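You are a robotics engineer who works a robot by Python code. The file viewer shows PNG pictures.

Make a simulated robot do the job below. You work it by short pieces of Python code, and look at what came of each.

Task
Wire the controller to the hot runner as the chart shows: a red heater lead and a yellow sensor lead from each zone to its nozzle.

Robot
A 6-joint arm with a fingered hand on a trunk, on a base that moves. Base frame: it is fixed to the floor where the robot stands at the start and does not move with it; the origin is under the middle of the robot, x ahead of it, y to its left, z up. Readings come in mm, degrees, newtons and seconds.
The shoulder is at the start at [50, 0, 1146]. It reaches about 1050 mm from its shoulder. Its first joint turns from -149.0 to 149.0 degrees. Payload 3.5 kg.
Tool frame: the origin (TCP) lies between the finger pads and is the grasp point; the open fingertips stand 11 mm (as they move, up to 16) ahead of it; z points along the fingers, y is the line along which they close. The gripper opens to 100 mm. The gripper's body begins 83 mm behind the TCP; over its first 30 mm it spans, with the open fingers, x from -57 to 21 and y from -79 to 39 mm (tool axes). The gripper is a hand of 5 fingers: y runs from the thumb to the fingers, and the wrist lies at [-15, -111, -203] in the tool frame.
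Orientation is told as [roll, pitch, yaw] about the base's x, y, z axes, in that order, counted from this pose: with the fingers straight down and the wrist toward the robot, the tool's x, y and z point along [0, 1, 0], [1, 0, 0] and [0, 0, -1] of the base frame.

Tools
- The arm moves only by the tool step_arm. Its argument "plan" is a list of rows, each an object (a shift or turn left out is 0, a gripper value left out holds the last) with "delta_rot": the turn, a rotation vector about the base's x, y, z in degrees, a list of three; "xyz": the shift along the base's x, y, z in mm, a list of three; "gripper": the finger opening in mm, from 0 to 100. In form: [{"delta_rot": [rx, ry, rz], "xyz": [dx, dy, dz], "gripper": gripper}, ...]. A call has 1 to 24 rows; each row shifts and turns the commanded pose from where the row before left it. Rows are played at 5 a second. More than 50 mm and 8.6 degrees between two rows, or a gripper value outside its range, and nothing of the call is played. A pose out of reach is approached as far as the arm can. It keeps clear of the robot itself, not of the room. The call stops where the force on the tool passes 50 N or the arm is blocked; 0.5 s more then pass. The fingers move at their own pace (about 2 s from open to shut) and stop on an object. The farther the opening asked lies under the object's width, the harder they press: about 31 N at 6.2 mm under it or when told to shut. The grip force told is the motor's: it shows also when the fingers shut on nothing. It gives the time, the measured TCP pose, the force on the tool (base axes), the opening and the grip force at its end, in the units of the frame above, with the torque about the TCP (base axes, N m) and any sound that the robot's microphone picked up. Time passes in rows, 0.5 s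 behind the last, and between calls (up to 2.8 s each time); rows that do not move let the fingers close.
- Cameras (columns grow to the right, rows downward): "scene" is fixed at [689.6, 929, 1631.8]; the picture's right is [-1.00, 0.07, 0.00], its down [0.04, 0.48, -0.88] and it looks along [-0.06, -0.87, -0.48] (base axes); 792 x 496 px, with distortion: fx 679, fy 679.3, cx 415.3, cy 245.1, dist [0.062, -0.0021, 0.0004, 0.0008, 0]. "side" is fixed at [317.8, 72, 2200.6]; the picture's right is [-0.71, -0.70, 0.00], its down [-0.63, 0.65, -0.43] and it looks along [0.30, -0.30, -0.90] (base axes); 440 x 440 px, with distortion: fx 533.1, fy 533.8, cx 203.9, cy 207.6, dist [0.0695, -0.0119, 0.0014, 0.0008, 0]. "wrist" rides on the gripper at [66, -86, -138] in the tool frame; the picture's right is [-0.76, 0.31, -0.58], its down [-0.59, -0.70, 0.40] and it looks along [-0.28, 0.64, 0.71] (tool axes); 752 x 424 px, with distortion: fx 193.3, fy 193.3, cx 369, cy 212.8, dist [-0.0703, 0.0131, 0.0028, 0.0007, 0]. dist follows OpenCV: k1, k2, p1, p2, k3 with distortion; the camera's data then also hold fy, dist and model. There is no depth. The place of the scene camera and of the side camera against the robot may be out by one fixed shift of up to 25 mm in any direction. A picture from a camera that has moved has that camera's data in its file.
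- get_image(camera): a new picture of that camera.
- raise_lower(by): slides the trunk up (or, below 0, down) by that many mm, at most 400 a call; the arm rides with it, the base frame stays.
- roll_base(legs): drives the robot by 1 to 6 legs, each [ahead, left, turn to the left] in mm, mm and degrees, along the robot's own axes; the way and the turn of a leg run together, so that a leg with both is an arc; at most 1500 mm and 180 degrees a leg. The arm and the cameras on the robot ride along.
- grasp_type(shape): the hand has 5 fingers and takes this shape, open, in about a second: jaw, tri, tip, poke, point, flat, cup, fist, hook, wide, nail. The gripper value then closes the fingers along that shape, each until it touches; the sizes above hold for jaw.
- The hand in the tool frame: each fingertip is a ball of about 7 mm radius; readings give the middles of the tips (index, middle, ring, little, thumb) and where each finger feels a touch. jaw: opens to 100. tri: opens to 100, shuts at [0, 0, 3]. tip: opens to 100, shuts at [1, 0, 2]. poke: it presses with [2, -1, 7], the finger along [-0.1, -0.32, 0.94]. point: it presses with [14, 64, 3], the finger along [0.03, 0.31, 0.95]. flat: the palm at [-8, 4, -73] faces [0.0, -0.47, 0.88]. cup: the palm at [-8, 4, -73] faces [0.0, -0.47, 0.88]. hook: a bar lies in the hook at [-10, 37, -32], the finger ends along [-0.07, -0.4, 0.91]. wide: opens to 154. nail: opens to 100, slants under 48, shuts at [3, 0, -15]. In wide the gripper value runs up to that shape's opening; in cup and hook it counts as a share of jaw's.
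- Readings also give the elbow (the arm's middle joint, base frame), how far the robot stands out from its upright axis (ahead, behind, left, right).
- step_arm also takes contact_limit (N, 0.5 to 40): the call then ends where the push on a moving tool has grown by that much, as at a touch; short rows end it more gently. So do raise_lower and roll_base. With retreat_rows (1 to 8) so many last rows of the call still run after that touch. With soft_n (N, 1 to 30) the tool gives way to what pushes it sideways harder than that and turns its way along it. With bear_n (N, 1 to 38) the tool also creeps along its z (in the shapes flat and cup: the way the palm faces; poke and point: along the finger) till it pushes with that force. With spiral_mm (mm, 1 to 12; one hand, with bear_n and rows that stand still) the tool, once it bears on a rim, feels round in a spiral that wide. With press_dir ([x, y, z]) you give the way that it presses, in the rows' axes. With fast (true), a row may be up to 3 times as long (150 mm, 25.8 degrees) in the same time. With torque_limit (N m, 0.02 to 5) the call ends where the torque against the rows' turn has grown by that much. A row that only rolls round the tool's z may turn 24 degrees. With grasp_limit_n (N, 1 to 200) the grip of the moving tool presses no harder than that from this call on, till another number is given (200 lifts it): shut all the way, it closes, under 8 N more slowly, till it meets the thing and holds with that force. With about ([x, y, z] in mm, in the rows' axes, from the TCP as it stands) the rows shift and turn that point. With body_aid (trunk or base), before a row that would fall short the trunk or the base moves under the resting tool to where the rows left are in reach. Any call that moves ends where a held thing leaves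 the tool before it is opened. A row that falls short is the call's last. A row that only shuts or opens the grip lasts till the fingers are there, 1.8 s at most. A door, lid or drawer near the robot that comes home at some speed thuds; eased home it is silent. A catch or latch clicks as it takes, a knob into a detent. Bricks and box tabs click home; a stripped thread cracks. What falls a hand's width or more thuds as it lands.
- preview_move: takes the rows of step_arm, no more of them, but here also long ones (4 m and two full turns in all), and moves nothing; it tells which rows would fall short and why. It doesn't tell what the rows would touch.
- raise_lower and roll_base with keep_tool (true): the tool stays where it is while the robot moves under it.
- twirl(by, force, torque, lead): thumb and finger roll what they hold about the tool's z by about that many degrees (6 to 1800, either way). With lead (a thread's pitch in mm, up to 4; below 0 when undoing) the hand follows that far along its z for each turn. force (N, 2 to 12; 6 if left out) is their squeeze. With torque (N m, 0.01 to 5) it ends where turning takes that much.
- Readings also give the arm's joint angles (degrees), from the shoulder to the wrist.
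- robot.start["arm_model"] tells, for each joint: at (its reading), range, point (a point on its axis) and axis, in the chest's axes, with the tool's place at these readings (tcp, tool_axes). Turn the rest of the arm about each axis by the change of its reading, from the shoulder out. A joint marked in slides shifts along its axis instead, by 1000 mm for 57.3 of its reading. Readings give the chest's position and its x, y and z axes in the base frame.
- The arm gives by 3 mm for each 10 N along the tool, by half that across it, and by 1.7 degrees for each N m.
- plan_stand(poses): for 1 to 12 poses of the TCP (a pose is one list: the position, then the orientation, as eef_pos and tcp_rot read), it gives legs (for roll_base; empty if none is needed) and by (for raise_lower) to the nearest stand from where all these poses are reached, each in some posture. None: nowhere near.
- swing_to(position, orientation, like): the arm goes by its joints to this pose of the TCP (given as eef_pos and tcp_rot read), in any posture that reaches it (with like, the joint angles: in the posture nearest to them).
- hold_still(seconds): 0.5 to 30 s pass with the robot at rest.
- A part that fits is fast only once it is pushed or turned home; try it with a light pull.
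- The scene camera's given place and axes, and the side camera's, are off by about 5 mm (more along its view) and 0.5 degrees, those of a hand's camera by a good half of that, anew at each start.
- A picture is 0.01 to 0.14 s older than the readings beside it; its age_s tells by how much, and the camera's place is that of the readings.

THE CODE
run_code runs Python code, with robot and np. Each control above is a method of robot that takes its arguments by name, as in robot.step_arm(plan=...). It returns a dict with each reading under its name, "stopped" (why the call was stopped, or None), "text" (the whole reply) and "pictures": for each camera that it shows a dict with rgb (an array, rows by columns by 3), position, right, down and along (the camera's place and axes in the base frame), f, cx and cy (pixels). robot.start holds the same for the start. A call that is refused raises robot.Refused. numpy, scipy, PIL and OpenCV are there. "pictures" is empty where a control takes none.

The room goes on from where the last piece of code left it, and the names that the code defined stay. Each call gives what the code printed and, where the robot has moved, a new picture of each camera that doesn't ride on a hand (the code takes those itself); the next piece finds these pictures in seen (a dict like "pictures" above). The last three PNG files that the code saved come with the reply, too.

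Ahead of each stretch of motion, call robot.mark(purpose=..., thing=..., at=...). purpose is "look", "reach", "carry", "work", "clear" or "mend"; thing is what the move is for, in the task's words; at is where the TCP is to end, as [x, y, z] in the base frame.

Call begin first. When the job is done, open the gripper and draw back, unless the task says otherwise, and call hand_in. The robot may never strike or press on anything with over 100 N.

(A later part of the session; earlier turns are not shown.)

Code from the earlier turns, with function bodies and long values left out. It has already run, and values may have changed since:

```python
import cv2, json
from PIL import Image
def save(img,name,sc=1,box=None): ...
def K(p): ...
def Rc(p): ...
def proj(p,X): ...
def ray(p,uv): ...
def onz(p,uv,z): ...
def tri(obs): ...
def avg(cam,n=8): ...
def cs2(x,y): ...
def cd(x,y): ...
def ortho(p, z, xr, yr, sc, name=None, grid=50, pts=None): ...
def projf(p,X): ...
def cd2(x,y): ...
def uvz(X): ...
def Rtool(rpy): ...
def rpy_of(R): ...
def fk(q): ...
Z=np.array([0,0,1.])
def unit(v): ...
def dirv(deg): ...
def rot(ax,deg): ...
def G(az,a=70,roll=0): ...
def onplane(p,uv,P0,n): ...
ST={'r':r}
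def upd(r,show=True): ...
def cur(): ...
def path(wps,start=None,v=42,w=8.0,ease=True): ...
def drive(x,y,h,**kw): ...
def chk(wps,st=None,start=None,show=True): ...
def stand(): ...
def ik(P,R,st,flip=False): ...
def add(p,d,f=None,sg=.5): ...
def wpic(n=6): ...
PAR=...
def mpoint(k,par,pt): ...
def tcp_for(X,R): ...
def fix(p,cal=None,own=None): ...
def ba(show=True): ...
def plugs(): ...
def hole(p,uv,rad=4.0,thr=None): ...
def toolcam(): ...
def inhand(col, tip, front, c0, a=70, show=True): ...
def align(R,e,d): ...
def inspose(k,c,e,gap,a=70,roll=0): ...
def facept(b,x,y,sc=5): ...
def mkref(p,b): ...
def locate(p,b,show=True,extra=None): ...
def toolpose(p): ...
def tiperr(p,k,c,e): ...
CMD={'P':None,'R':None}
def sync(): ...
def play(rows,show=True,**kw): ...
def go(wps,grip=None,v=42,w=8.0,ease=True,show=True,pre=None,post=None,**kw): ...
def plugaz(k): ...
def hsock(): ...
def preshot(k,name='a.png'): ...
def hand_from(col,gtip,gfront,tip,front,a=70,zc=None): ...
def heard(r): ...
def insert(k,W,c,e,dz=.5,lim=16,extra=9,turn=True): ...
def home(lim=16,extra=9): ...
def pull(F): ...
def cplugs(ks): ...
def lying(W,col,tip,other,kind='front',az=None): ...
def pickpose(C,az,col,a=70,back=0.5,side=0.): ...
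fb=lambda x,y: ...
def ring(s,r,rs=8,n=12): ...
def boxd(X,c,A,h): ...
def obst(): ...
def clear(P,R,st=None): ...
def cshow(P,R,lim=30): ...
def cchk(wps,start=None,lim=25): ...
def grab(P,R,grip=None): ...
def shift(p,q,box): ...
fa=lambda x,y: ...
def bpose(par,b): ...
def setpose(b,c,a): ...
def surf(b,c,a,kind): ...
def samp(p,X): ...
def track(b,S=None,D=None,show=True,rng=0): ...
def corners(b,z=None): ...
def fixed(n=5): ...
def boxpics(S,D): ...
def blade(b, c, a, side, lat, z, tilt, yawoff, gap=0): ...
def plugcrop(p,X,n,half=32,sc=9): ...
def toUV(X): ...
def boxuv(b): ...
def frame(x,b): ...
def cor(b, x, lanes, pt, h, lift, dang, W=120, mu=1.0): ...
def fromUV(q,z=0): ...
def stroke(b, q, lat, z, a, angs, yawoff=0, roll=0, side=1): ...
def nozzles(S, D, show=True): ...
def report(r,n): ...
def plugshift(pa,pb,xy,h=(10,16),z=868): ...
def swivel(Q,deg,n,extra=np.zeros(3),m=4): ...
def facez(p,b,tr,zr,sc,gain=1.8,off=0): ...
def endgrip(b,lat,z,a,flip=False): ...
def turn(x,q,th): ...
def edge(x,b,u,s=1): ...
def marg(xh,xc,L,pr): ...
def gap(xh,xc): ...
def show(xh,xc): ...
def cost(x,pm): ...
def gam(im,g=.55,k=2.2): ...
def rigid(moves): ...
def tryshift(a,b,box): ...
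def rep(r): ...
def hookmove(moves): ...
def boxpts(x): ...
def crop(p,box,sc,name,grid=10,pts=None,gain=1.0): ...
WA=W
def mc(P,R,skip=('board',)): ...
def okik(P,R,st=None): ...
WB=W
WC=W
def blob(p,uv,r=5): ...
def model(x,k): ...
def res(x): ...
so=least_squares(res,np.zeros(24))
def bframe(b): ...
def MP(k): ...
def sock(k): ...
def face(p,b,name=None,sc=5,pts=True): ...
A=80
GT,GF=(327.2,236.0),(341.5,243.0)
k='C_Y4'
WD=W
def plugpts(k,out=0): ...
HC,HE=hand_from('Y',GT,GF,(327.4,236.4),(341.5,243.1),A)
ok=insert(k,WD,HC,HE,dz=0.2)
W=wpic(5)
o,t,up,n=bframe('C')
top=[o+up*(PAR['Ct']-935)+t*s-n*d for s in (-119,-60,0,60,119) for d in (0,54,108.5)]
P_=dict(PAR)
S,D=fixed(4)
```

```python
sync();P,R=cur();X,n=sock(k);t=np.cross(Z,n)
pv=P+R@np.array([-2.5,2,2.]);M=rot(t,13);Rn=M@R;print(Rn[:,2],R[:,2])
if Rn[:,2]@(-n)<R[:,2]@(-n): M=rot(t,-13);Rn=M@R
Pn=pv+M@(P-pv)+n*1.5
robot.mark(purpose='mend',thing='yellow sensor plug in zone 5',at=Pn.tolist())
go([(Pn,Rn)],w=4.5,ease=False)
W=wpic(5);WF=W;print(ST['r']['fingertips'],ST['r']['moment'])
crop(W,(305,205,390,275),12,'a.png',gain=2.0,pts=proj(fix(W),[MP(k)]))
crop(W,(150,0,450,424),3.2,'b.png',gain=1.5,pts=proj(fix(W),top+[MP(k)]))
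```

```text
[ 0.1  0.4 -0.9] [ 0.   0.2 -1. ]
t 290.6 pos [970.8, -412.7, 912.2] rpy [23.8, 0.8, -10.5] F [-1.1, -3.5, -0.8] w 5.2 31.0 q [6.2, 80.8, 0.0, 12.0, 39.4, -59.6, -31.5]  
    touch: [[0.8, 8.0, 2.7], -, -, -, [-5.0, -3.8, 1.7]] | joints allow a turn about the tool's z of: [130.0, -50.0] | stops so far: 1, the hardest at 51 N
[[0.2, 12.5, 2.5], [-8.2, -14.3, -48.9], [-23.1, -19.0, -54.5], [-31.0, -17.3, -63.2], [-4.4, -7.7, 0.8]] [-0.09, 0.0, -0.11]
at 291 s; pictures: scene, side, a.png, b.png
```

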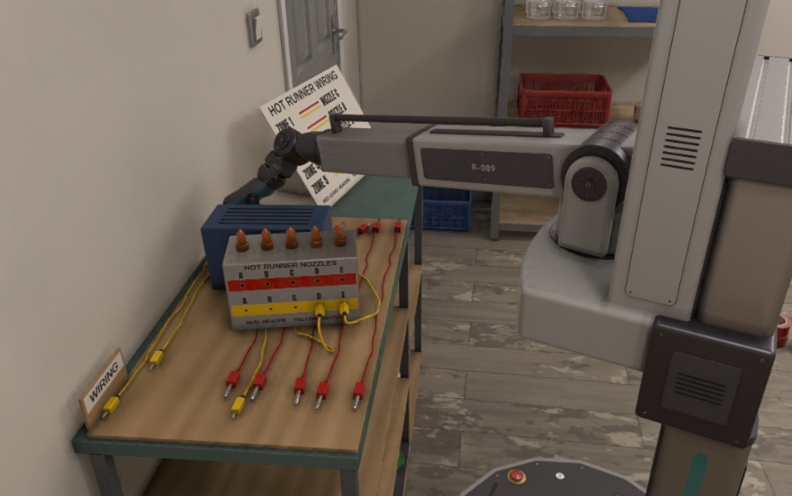

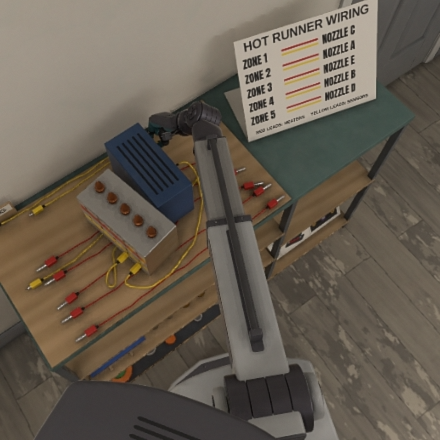

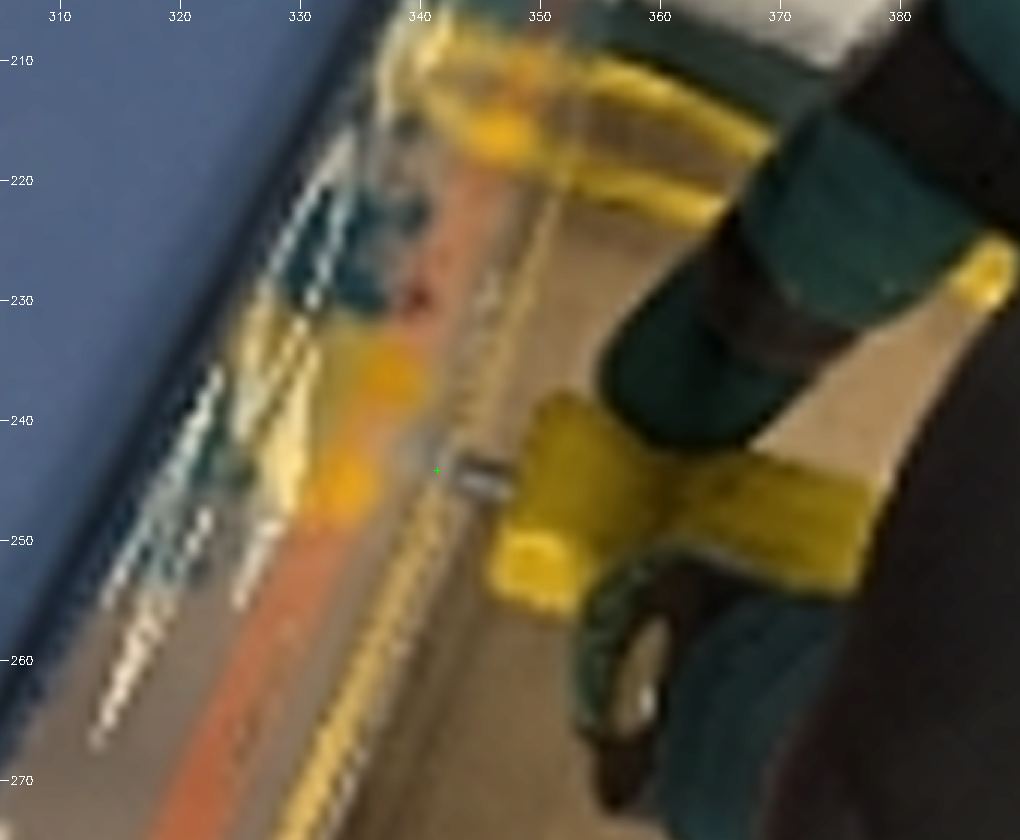

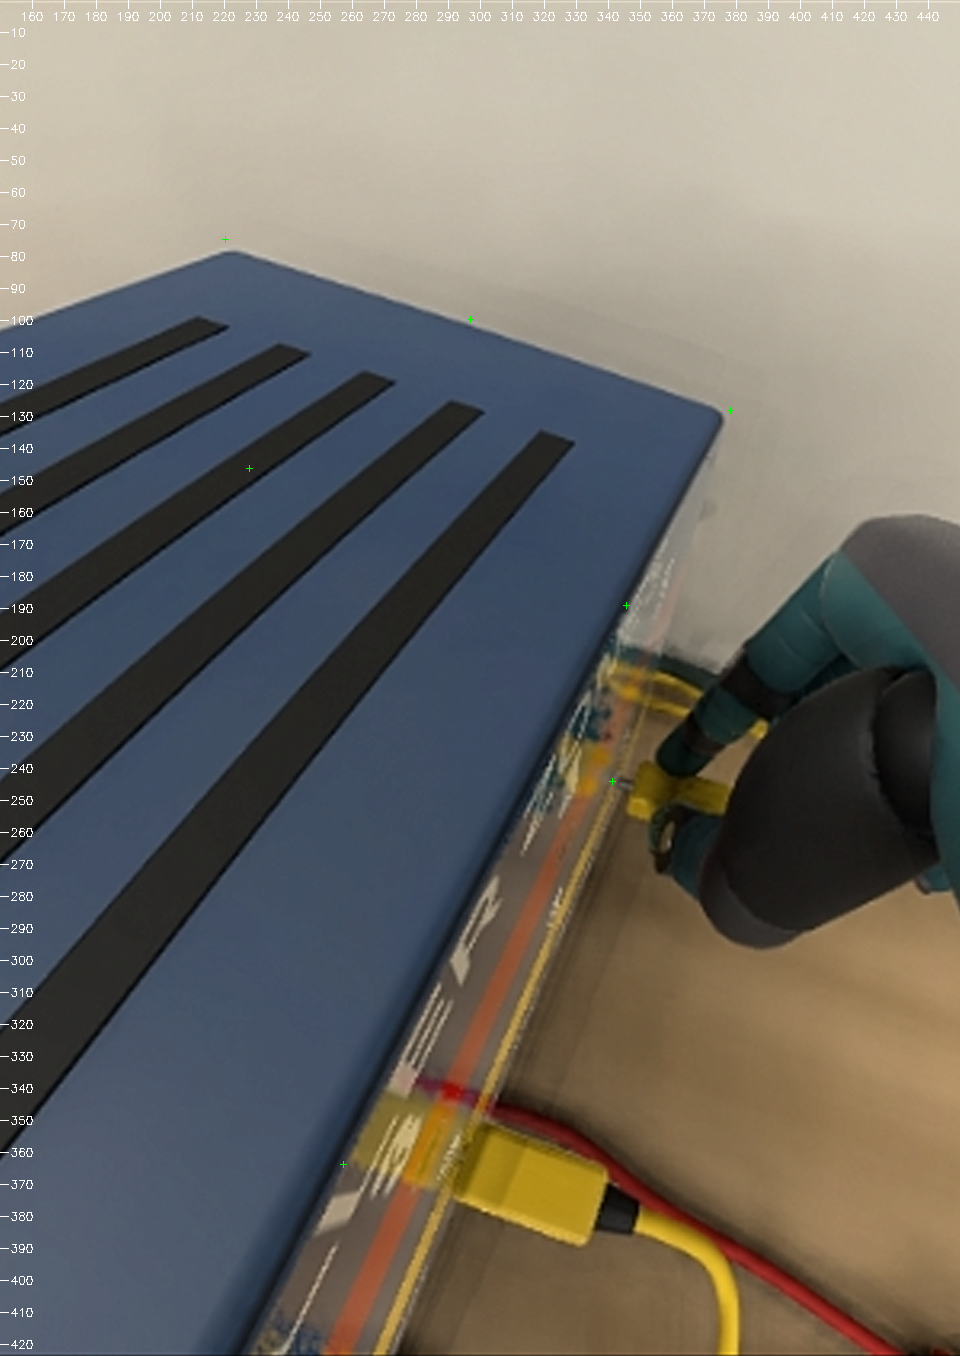

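```python
def seatgrip(k,d,a=68,roll=0):
    # pinch on the socket's axis, d mm from the face
    X,n=sock(k);R=G(PAR[k[0]+'a']+180,a,roll);return X+n*d-R@np.array([.3,0.,2.3]),R
Pn,Rn=seatgrip(k,25);print(Pn,cur()[0])
robot.mark(purpose='mend',thing='yellow sensor plug in zone 5',at=Pn.tolist())
play([{'gripper':23}],show=False)
go([(Pn,Rn)],v=6,ease=False)
r=play([{'gripper':0}])
if r['grasp_force']<22: r=play([{}])
W=wpic(5);print(ST['r']['fingertips'],ST['r']['moment'])
crop(W,(305,205,390,275),12,'a.png',gain=2.0,pts=proj(fix(W),[MP(k)]))
```

```text
[ 969.3 -422.5  907.2] [ 970.8 -412.7  912.2]
t 293.1 pos [968.3, -422.9, 907.6] rpy [21.9, 0.2, -7.2] F [0.1, 0.0, 1.2] w 23.1 0.1 q [6.8, 80.7, 0.0, 12.5, 39.5, -60.9, -36.0]  
    joints allow a turn about the tool's z of: [130.0, -40.0] | stops so far: 1, the hardest at 51 N
t 294.8 pos [967.9, -422.6, 907.8] rpy [21.9, 0.2, -7.2] F [-2.1, 0.7, 0.2] w 15.5 30.7 q [6.8, 80.7, 0.0, 12.5, 39.5, -60.9, -35.9]  
    mean force: [-0.73, -0.06, -0.07] | touch: [[1.1, 8.5, 2.5], -, -, -, [0.1, -4.0, 2.2]] | joints allow a turn about the tool's z of: [130.0, -40.0] | stops so far: 1, the hardest at 51 N
[[1.1, 12.1, 3.3], [-8.4, -14.7, -37.4], [-22.9, -18.2, -47.0], [-31.0, -16.9, -56.6], [1.2, -7.8, 0.8]] [0.03, -0.02, -0.03]
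at 295 s; pictures: scene, side, a.png
```

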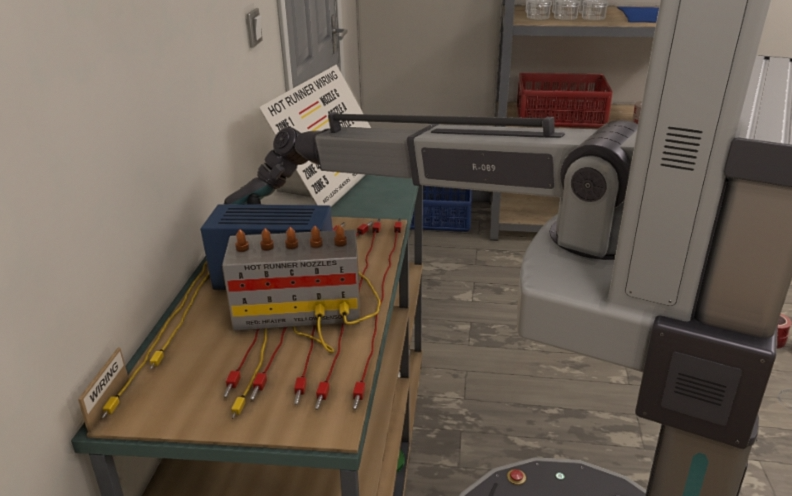

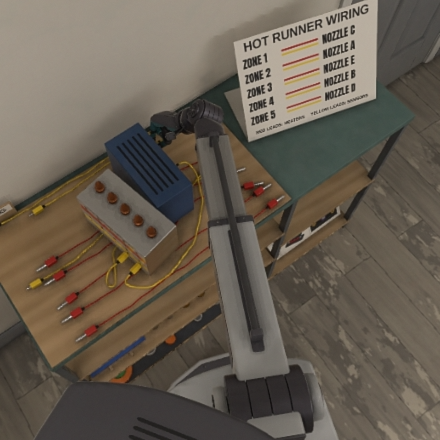

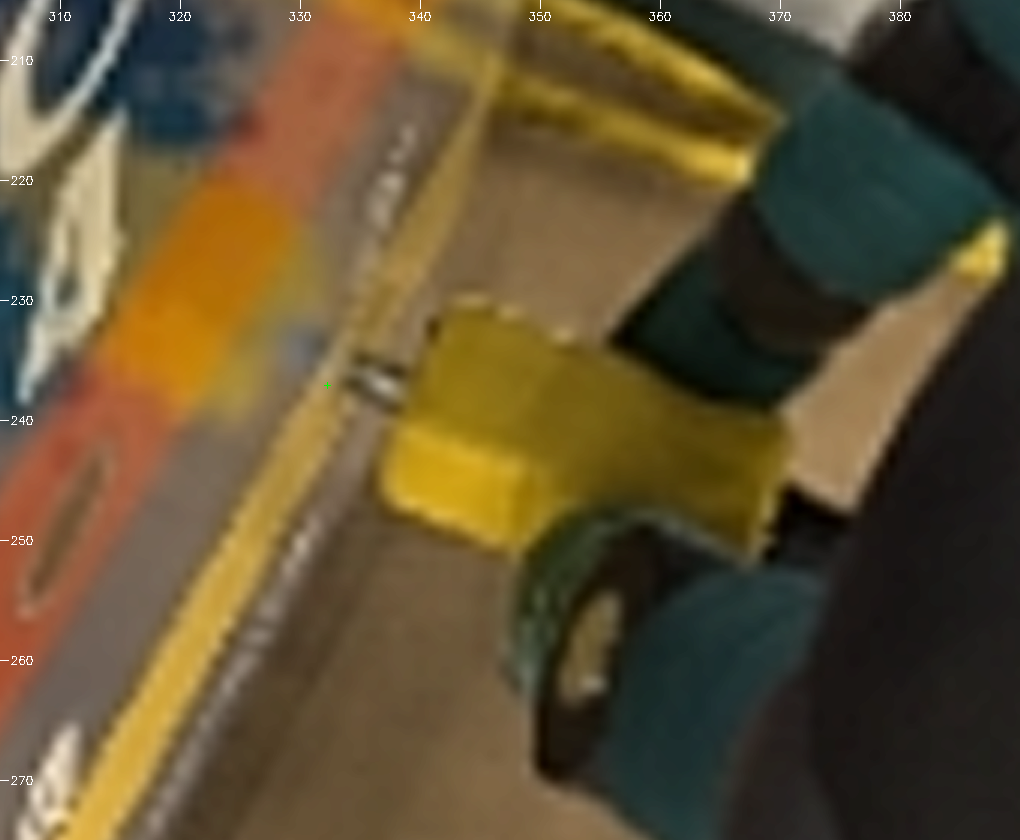

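```python
X,n=sock(k)
robot.mark(purpose='work',thing='yellow sensor plug into zone 5',at=(CMD['P']-n*5).tolist())
ST['ins']=dict(k=k,P0=CMD['P'].copy(),gap=-9,n=n,PL=14)
ok=home(17,9);print(ok)
W=wpic(5);print(ST['r']['fingertips'],ST['r']['moment'])
crop(W,(305,205,390,275),12,'a.png',gain=2.0,pts=proj(fix(W),[MP(k)]))
```

```text
t 296.8 pos [969.7, -418.2, 908.6] rpy [21.5, 0.1, -7.7] F [-1.5, -7.5, -0.4] w 15.3 31.1 q [6.3, 80.8, 0.0, 12.2, 39.0, -60.0, -35.1] STOP: stopped in row 6: the force on the tool changed by as much as was asked; the commanded pose now lies on the row's line, as far along as the tool got
    touch: [[1.9, 9.8, 2.8], -, -, -, [-1.8, -2.5, 1.0]] | joints allow a turn about the tool's z of: [130.0, -40.0] | stops so far: 1, the hardest at 51 N | stopped in row 6: the force on the tool changed by as much as was asked; the commanded pose now lies on the row's line, as far along as the tool got
depth 13.5 F 7.635143398460649 []
False
[[1.1, 12.1, 3.3], [-8.2, -15.9, -48.8], [-23.3, -19.4, -55.0], [-32.6, -17.0, -62.5], [-1.9, -7.7, 1.4]] [-0.02, 0.01, -0.04]
at 297 s; pictures: scene, side, a.png
```

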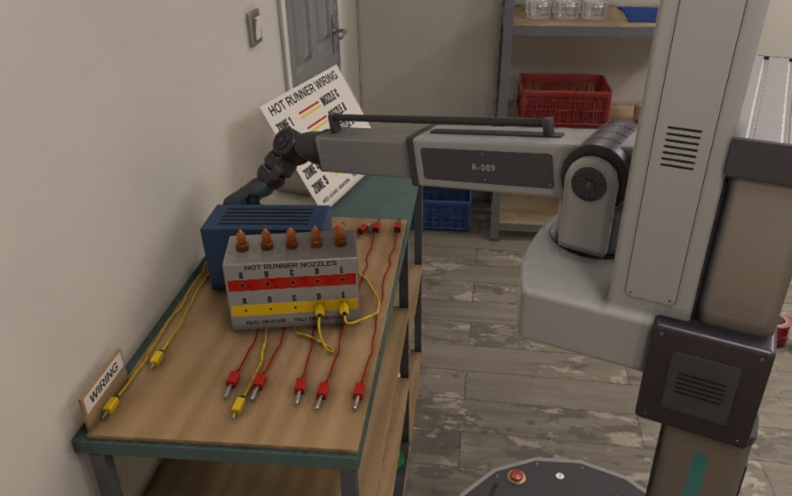

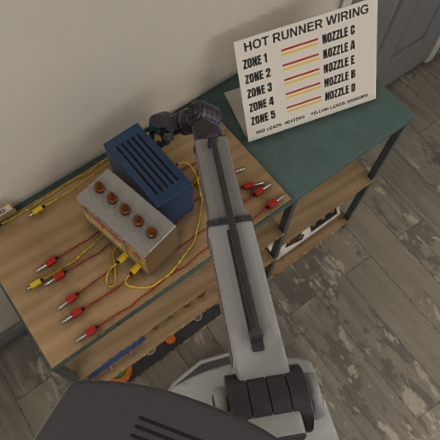

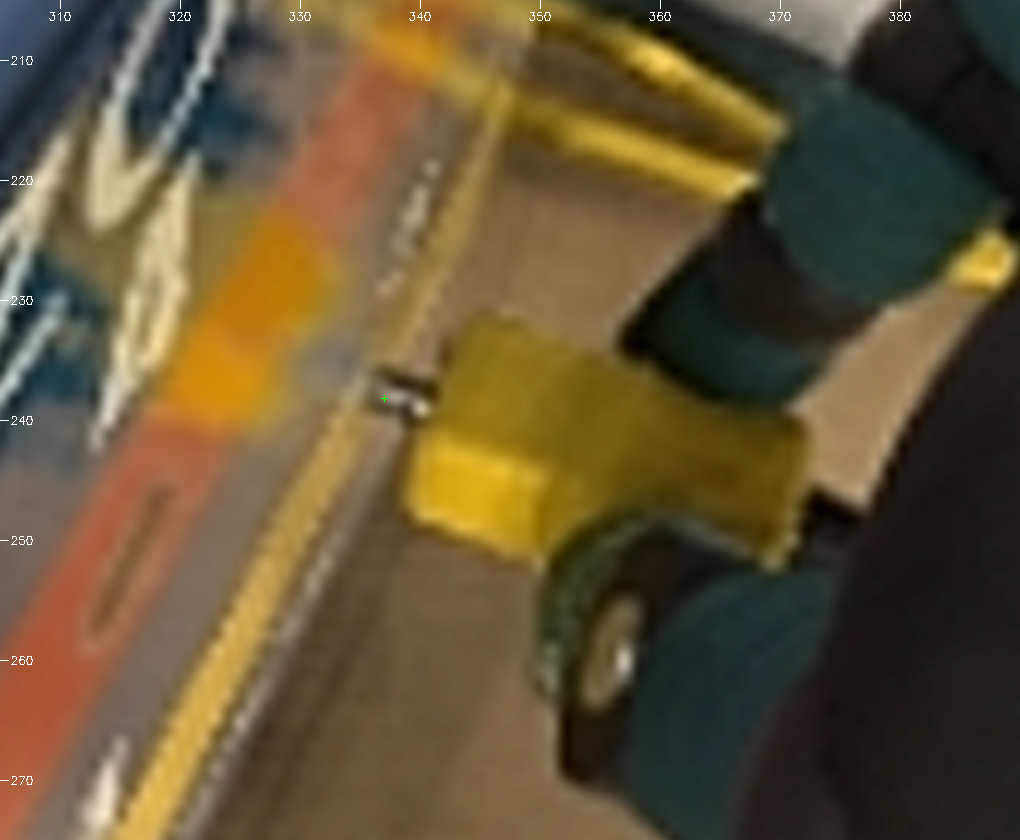

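```python
print(CMD['P'],cur()[0])
r=play([{'xyz':(-n*10.5).tolist()},{},{'xyz':(n*7).tolist()}]);print(heard(r))
W=wpic(5);print(ST['r']['fingertips'],ST['r']['moment'])
crop(W,(305,205,390,275),12,'a.png',gain=2.0,pts=proj(fix(W),[MP(k)]))
crop(W,(150,0,450,424),3.2,'b.png',gain=1.5,pts=proj(fix(W),top+[MP(k)]))
```

```text
[ 969.7 -418.2  908.6] [ 969.7 -418.2  908.6]
t 297.7 pos [970.2, -414.7, 907.9] rpy [22.1, 0.1, -7.4] F [-0.9, -4.9, 0.5] w 15.2 30.9 q [6.1, 80.7, 0.0, 12.2, 39.4, -60.1, -35.1]  
    touch: [[1.2, 9.5, 2.6], -, -, -, [-3.2, -2.9, 0.8]] | joints allow a turn about the tool's z of: [130.0, -50.0] | stops so far: 1, the hardest at 51 N
[]
[[1.1, 14.6, 3.9], [-8.0, -16.2, -49.4], [-23.3, -19.4, -55.0], [-32.6, -17.0, -62.5], [-2.9, -7.4, 1.0]] [-0.02, -0.04, -0.1]
at 299 s; pictures: scene, side, a.png, b.png
```

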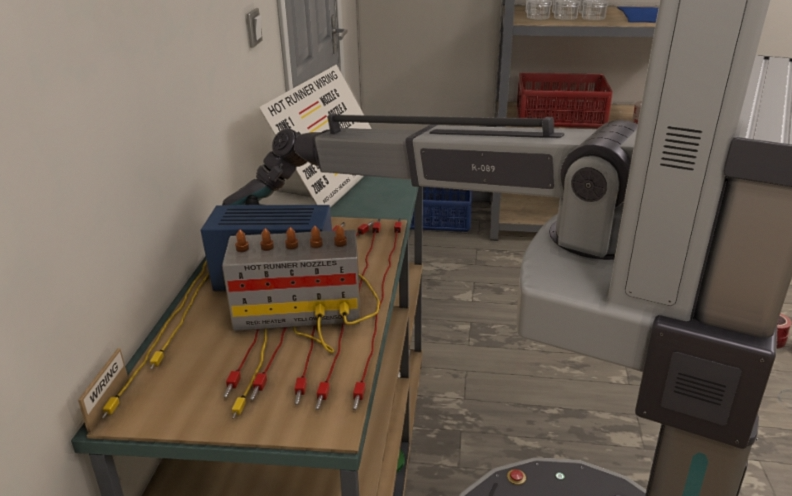

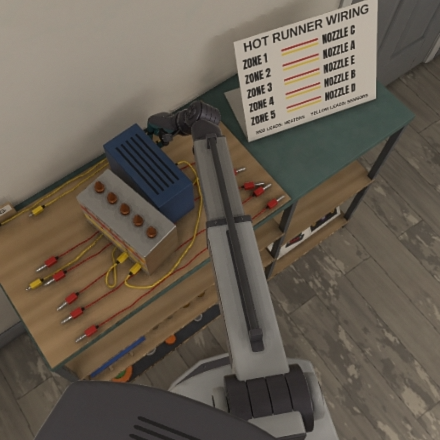

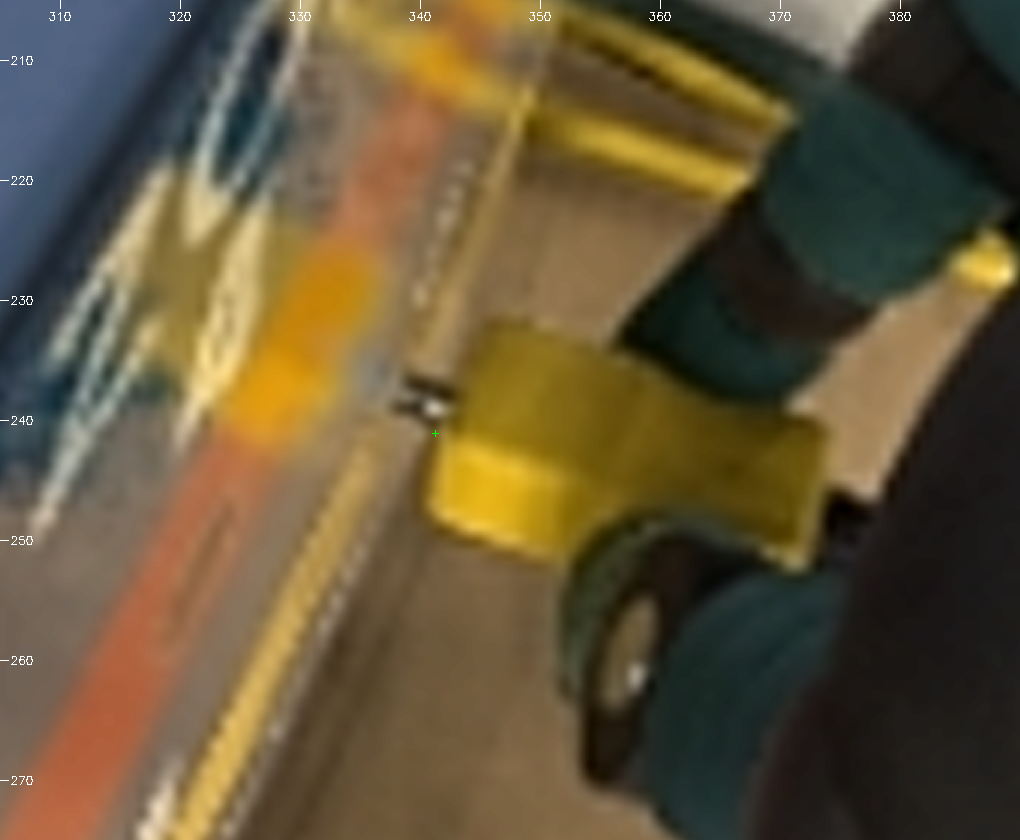

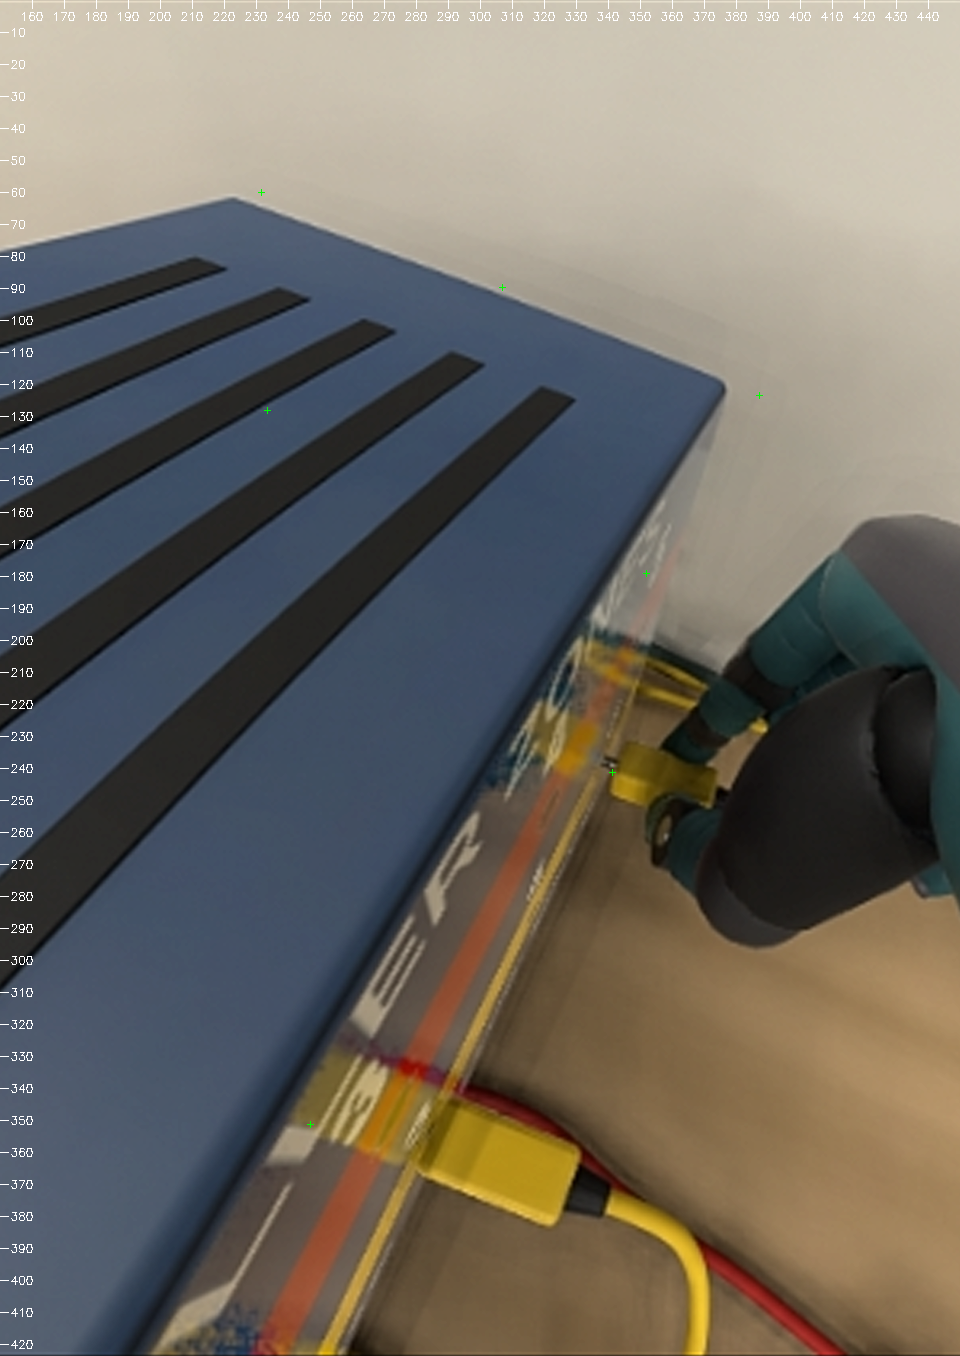

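```python
t=np.cross(Z,n)
def wr(N=1):
    r=ST['r'];F=np.array(r.get('mean force',r['force']));M=np.array(r['moment']);P,R=cur();X,n=sock(ST['ins']['k']);t=np.cross(Z,n)
    Mp=M+np.cross((P-(X-n*5))/1000,F);print('axial %.1f right %.1f up %.1f | moment at pin: yaw %.2f pitch %.2f roll %.2f'%(F@n,F@t,F[2],Mp[2],Mp@t,Mp@n),'tips',r['fingertips'][0],r['fingertips'][4])
wr()
r=play([{'xyz':(-t*1.7-n*1).tolist()},{'xyz':(-t*1.7-n*1).tolist()},{},{}]);wr();print(heard(r))
P_=dict(PAR);S,D=fixed(4);track('C',S,D);PAR.update(P_)
```

```text
axial 5.0 right -0.3 up 0.5 | moment at pin: yaw -0.11 pitch -0.01 roll 0.04 tips [1.1, 14.6, 3.9] [-2.9, -7.4, 1.0]
t 299.6 pos [968.6, -413.4, 907.8] rpy [21.9, 0.0, -7.5] F [4.0, -7.5, -0.6] w 14.7 31.1 q [6.1, 80.6, 0.0, 12.0, 39.4, -59.9, -35.1]  
    mean force: [3.83, -7.96, 0.35] | touch: [[1.4, 10.4, 3.6], -, -, -, [-2.9, -1.2, 1.1]] | joints allow a turn about the tool's z of: [130.0, -50.0] | stops so far: 1, the hardest at 51 N
axial 7.4 right 4.8 up 0.3 | moment at pin: yaw -0.07 pitch 0.01 roll -0.03 tips [0.8, 15.5, 3.4] [-2.9, -6.0, -0.1]
[]
C centre [ 893.4 -331.1] az -95.4 | moved 42.8 mm (u 16.9, v 39.3), turned 19.2 res 0.017
at 300 s; pictures: scene, side
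```

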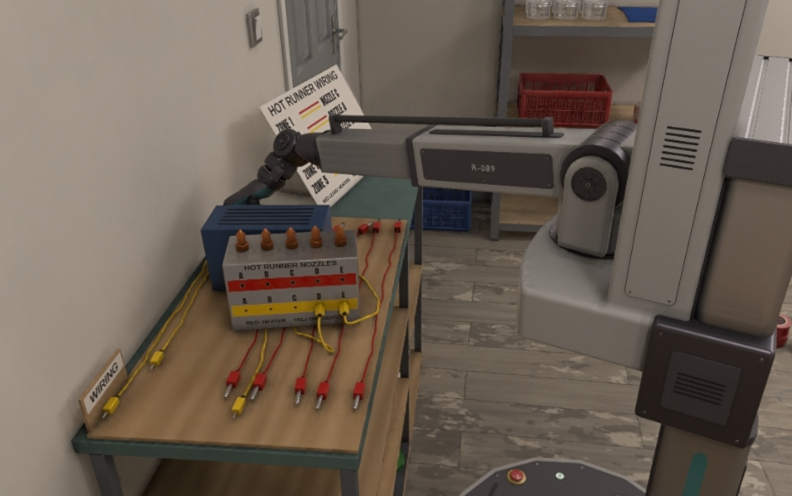

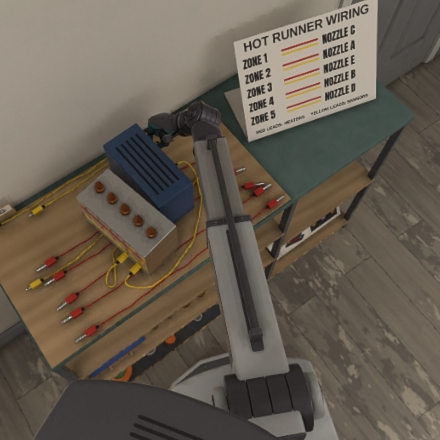

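```python
def wavg(N=6,show=True):
    Fs=[];Ms=[]
    for i in range(N):
        r=upd(robot.hold_still(seconds=0.5),False);Fs.append(r.get('mean force',r['force']));Ms.append(r['moment'])
    F=np.mean(Fs,0);M=np.mean(Ms,0);P,R=cur();X,n=sock(ST['ins']['k']);t=np.cross(Z,n);Mp=M+np.cross((P-(X-n*5))/1000,F)
    if show: print('axial %.1f right %.1f up %.1f | at pin: yaw %.3f pitch %.3f roll %.3f'%(F@n,F@t,F[2],Mp[2],Mp@t,Mp@n),'sd',np.std(Ms,0).round(3).tolist(),r['fingertips'][0],r['fingertips'][4])
    return F,Mp
wavg(3)
W=wpic(6);WG=W
crop(W,(305,205,390,275),12,'a.png',gain=2.0,pts=proj(fix(W),[MP(k)]))
crop(WB,(262,185,322,235),18,'b.png',gain=1.3)
crop(WB,(310,240,350,280),18,'c.png',gain=1.3)
```

```text
axial 7.2 right 4.5 up 0.2 | at pin: yaw -0.064 pitch -0.012 roll -0.000 sd [0.009, 0.005, 0.017] [0.8, 15.5, 3.4] [-2.9, -6.0, -0.1]
at 301 s; pictures: scene, side, a.png, b.png, c.png
```

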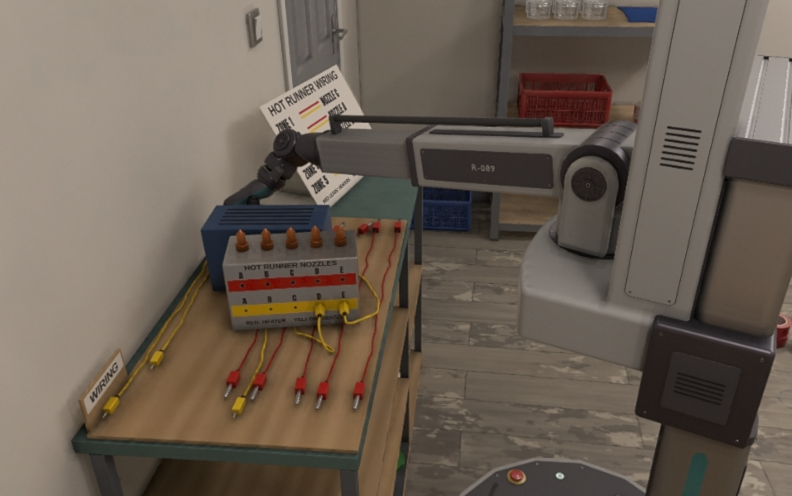

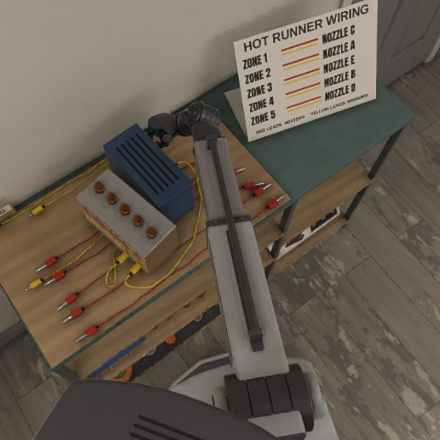

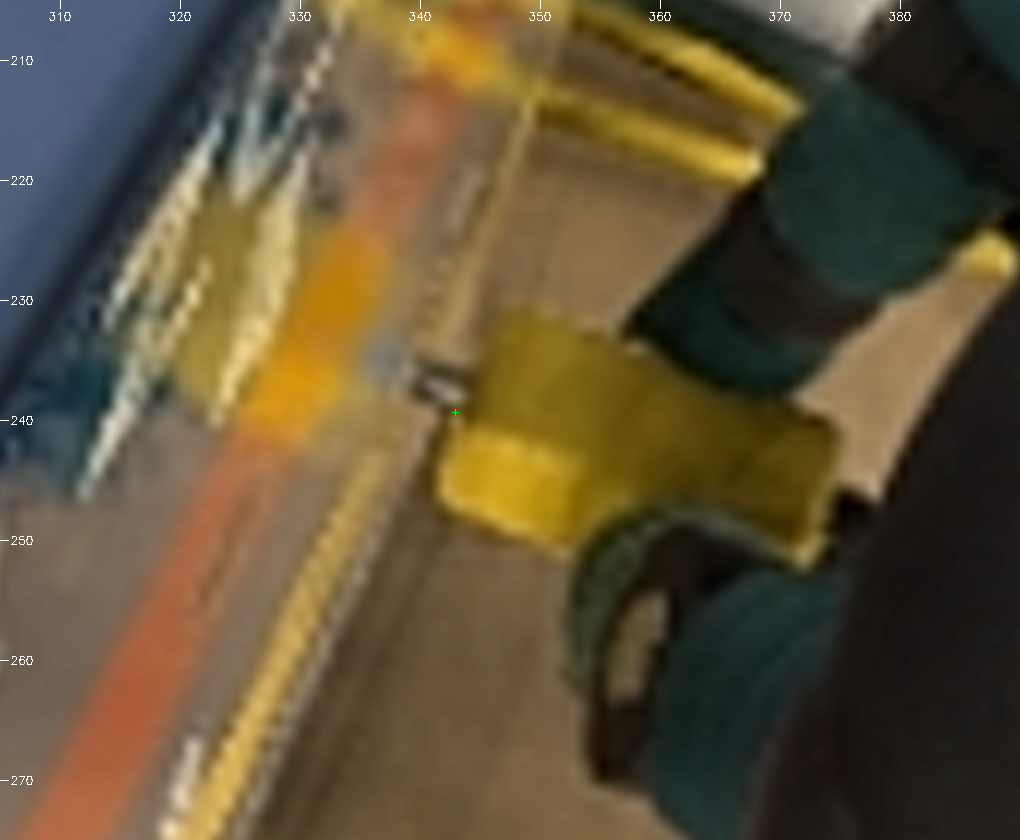

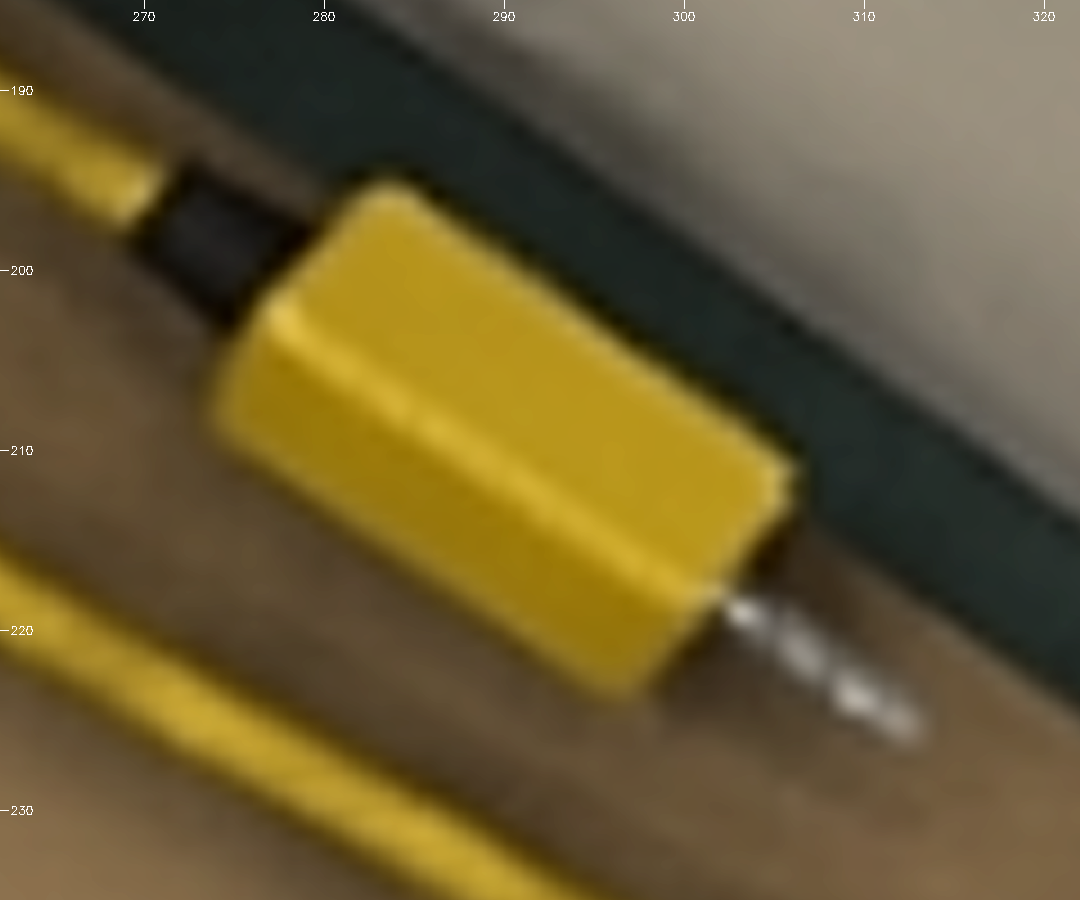

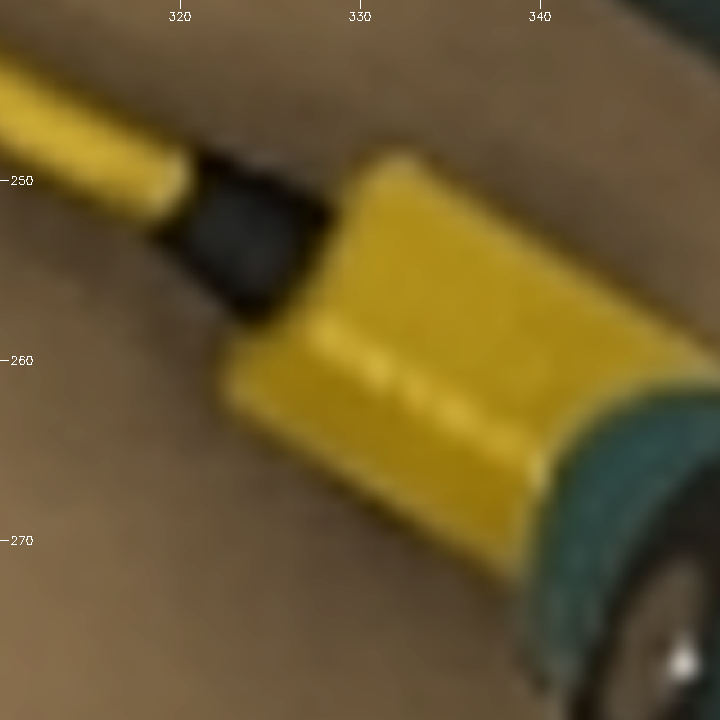

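```python
n=dirv(-95.4);t=np.cross(Z,n)
def rd(r):
    F=np.array(r.get('mean force',r['force']));M=np.array(r['moment']);My=M[2]+F@t*0.027
    print('axial %.1f right %.1f up %.1f yaw@pin %.3f pitch %.3f'%(F@n,F@t,F[2],My,M@t-F[2]*.027),'pos',r['eef_pos'],'tips',r['fingertips'][0],r['fingertips'][4],heard(r));return F@n,My
Fp,My=rd(ST['r'])
for i in range(4):
    lat=float(np.clip(My*18-.4,-1.6,1))
    r=play([{'xyz':(-n*2.6+t*lat).tolist()}],show=False);F,My=rd(r)
    if heard(r) or F>18.5 or F<Fp+1.0: break
    Fp=F
if not heard(r):
    r=play([{'xyz':(n*.6*(F-4)).tolist()}],show=False);rd(r)
W=wpic(5);crop(W,(305,205,390,275),12,'a.png',gain=2.0)
```

```text
axial 7.3 right 4.3 up 0.2 yaw@pin -0.043 pitch -0.014 pos [968.6, -413.3, 907.8] tips [0.8, 15.5, 3.4] [-2.9, -6.0, -0.1] []
axial 9.6 right 5.6 up -0.1 yaw@pin -0.078 pitch -0.015 pos [967.4, -412.6, 908.8] tips [0.8, 15.5, 3.4] [-3.5, -5.8, 0.4] []
axial 9.4 right 6.5 up 0.6 yaw@pin -0.074 pitch -0.051 pos [967.7, -408.6, 907.1] tips [0.2, 16.2, 2.0] [-4.3, -4.0, 1.0] ['heard: snap']
at 302 s; pictures: scene, side, a.png
```

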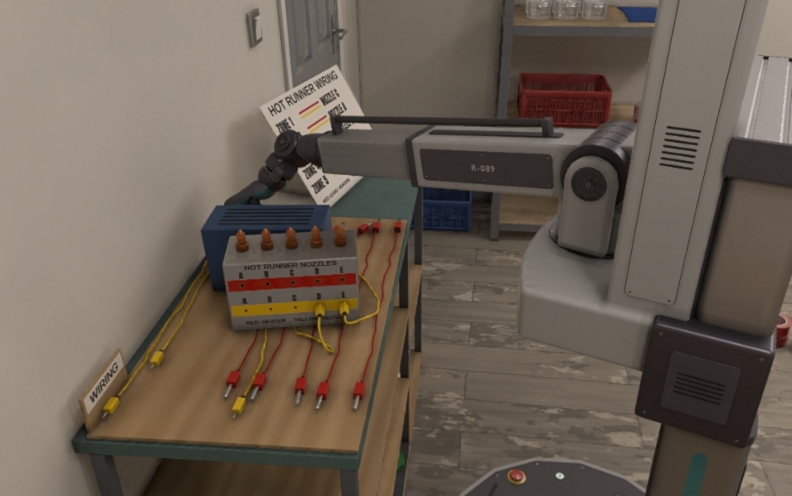

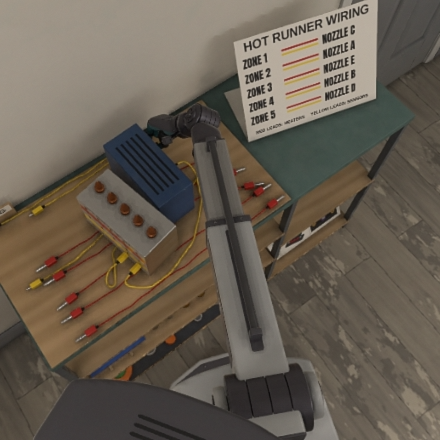

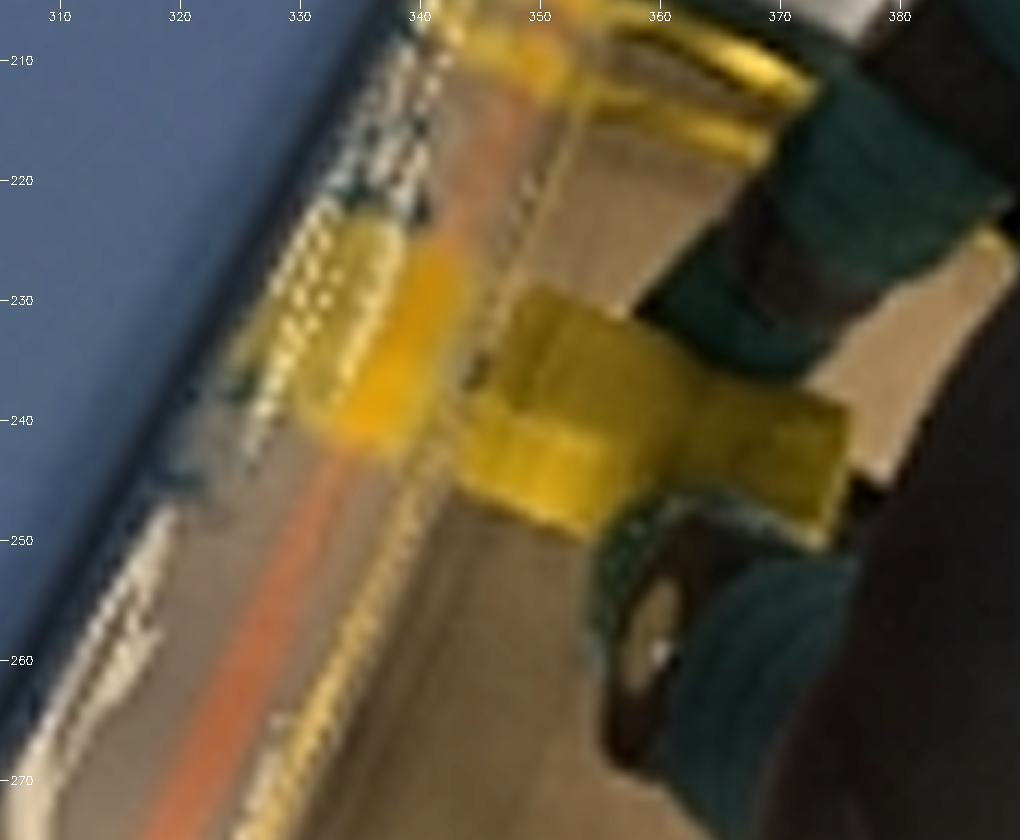

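```python
r=play([{'xyz':(n*5+t*3).tolist()},{'xyz':(n*5+t*1.5).tolist()},{},{}],show=False);rd(r)
W=wpic(5);crop(W,(305,205,390,275),12,'a.png',gain=2.0)
P_=dict(PAR);S,D=fixed(4);track('C',S,D);PAR.update(P_)
Image.fromarray(cv2.resize(np.clip(W['rgb']*1.3,0,255).astype(np.uint8),None,fx=1.9,fy=1.9,interpolation=cv2.INTER_CUBIC)).save('b.png')
crop(D,(60,60,330,330),5,'c.png',gain=1.4)
```

```text
axial -4.3 right -0.8 up 0.1 yaw@pin -0.123 pitch -0.003 pos [969.6, -411.8, 908.5] tips [2.0, 14.6, 3.5] [-3.1, -4.7, -0.1] []
C centre [ 893.4 -331.7] az -95.4 | moved 42.3 mm (u 17.0, v 38.7), turned 19.2 res 0.017
at 303 s; pictures: scene, side, a.png, b.png, c.png
```

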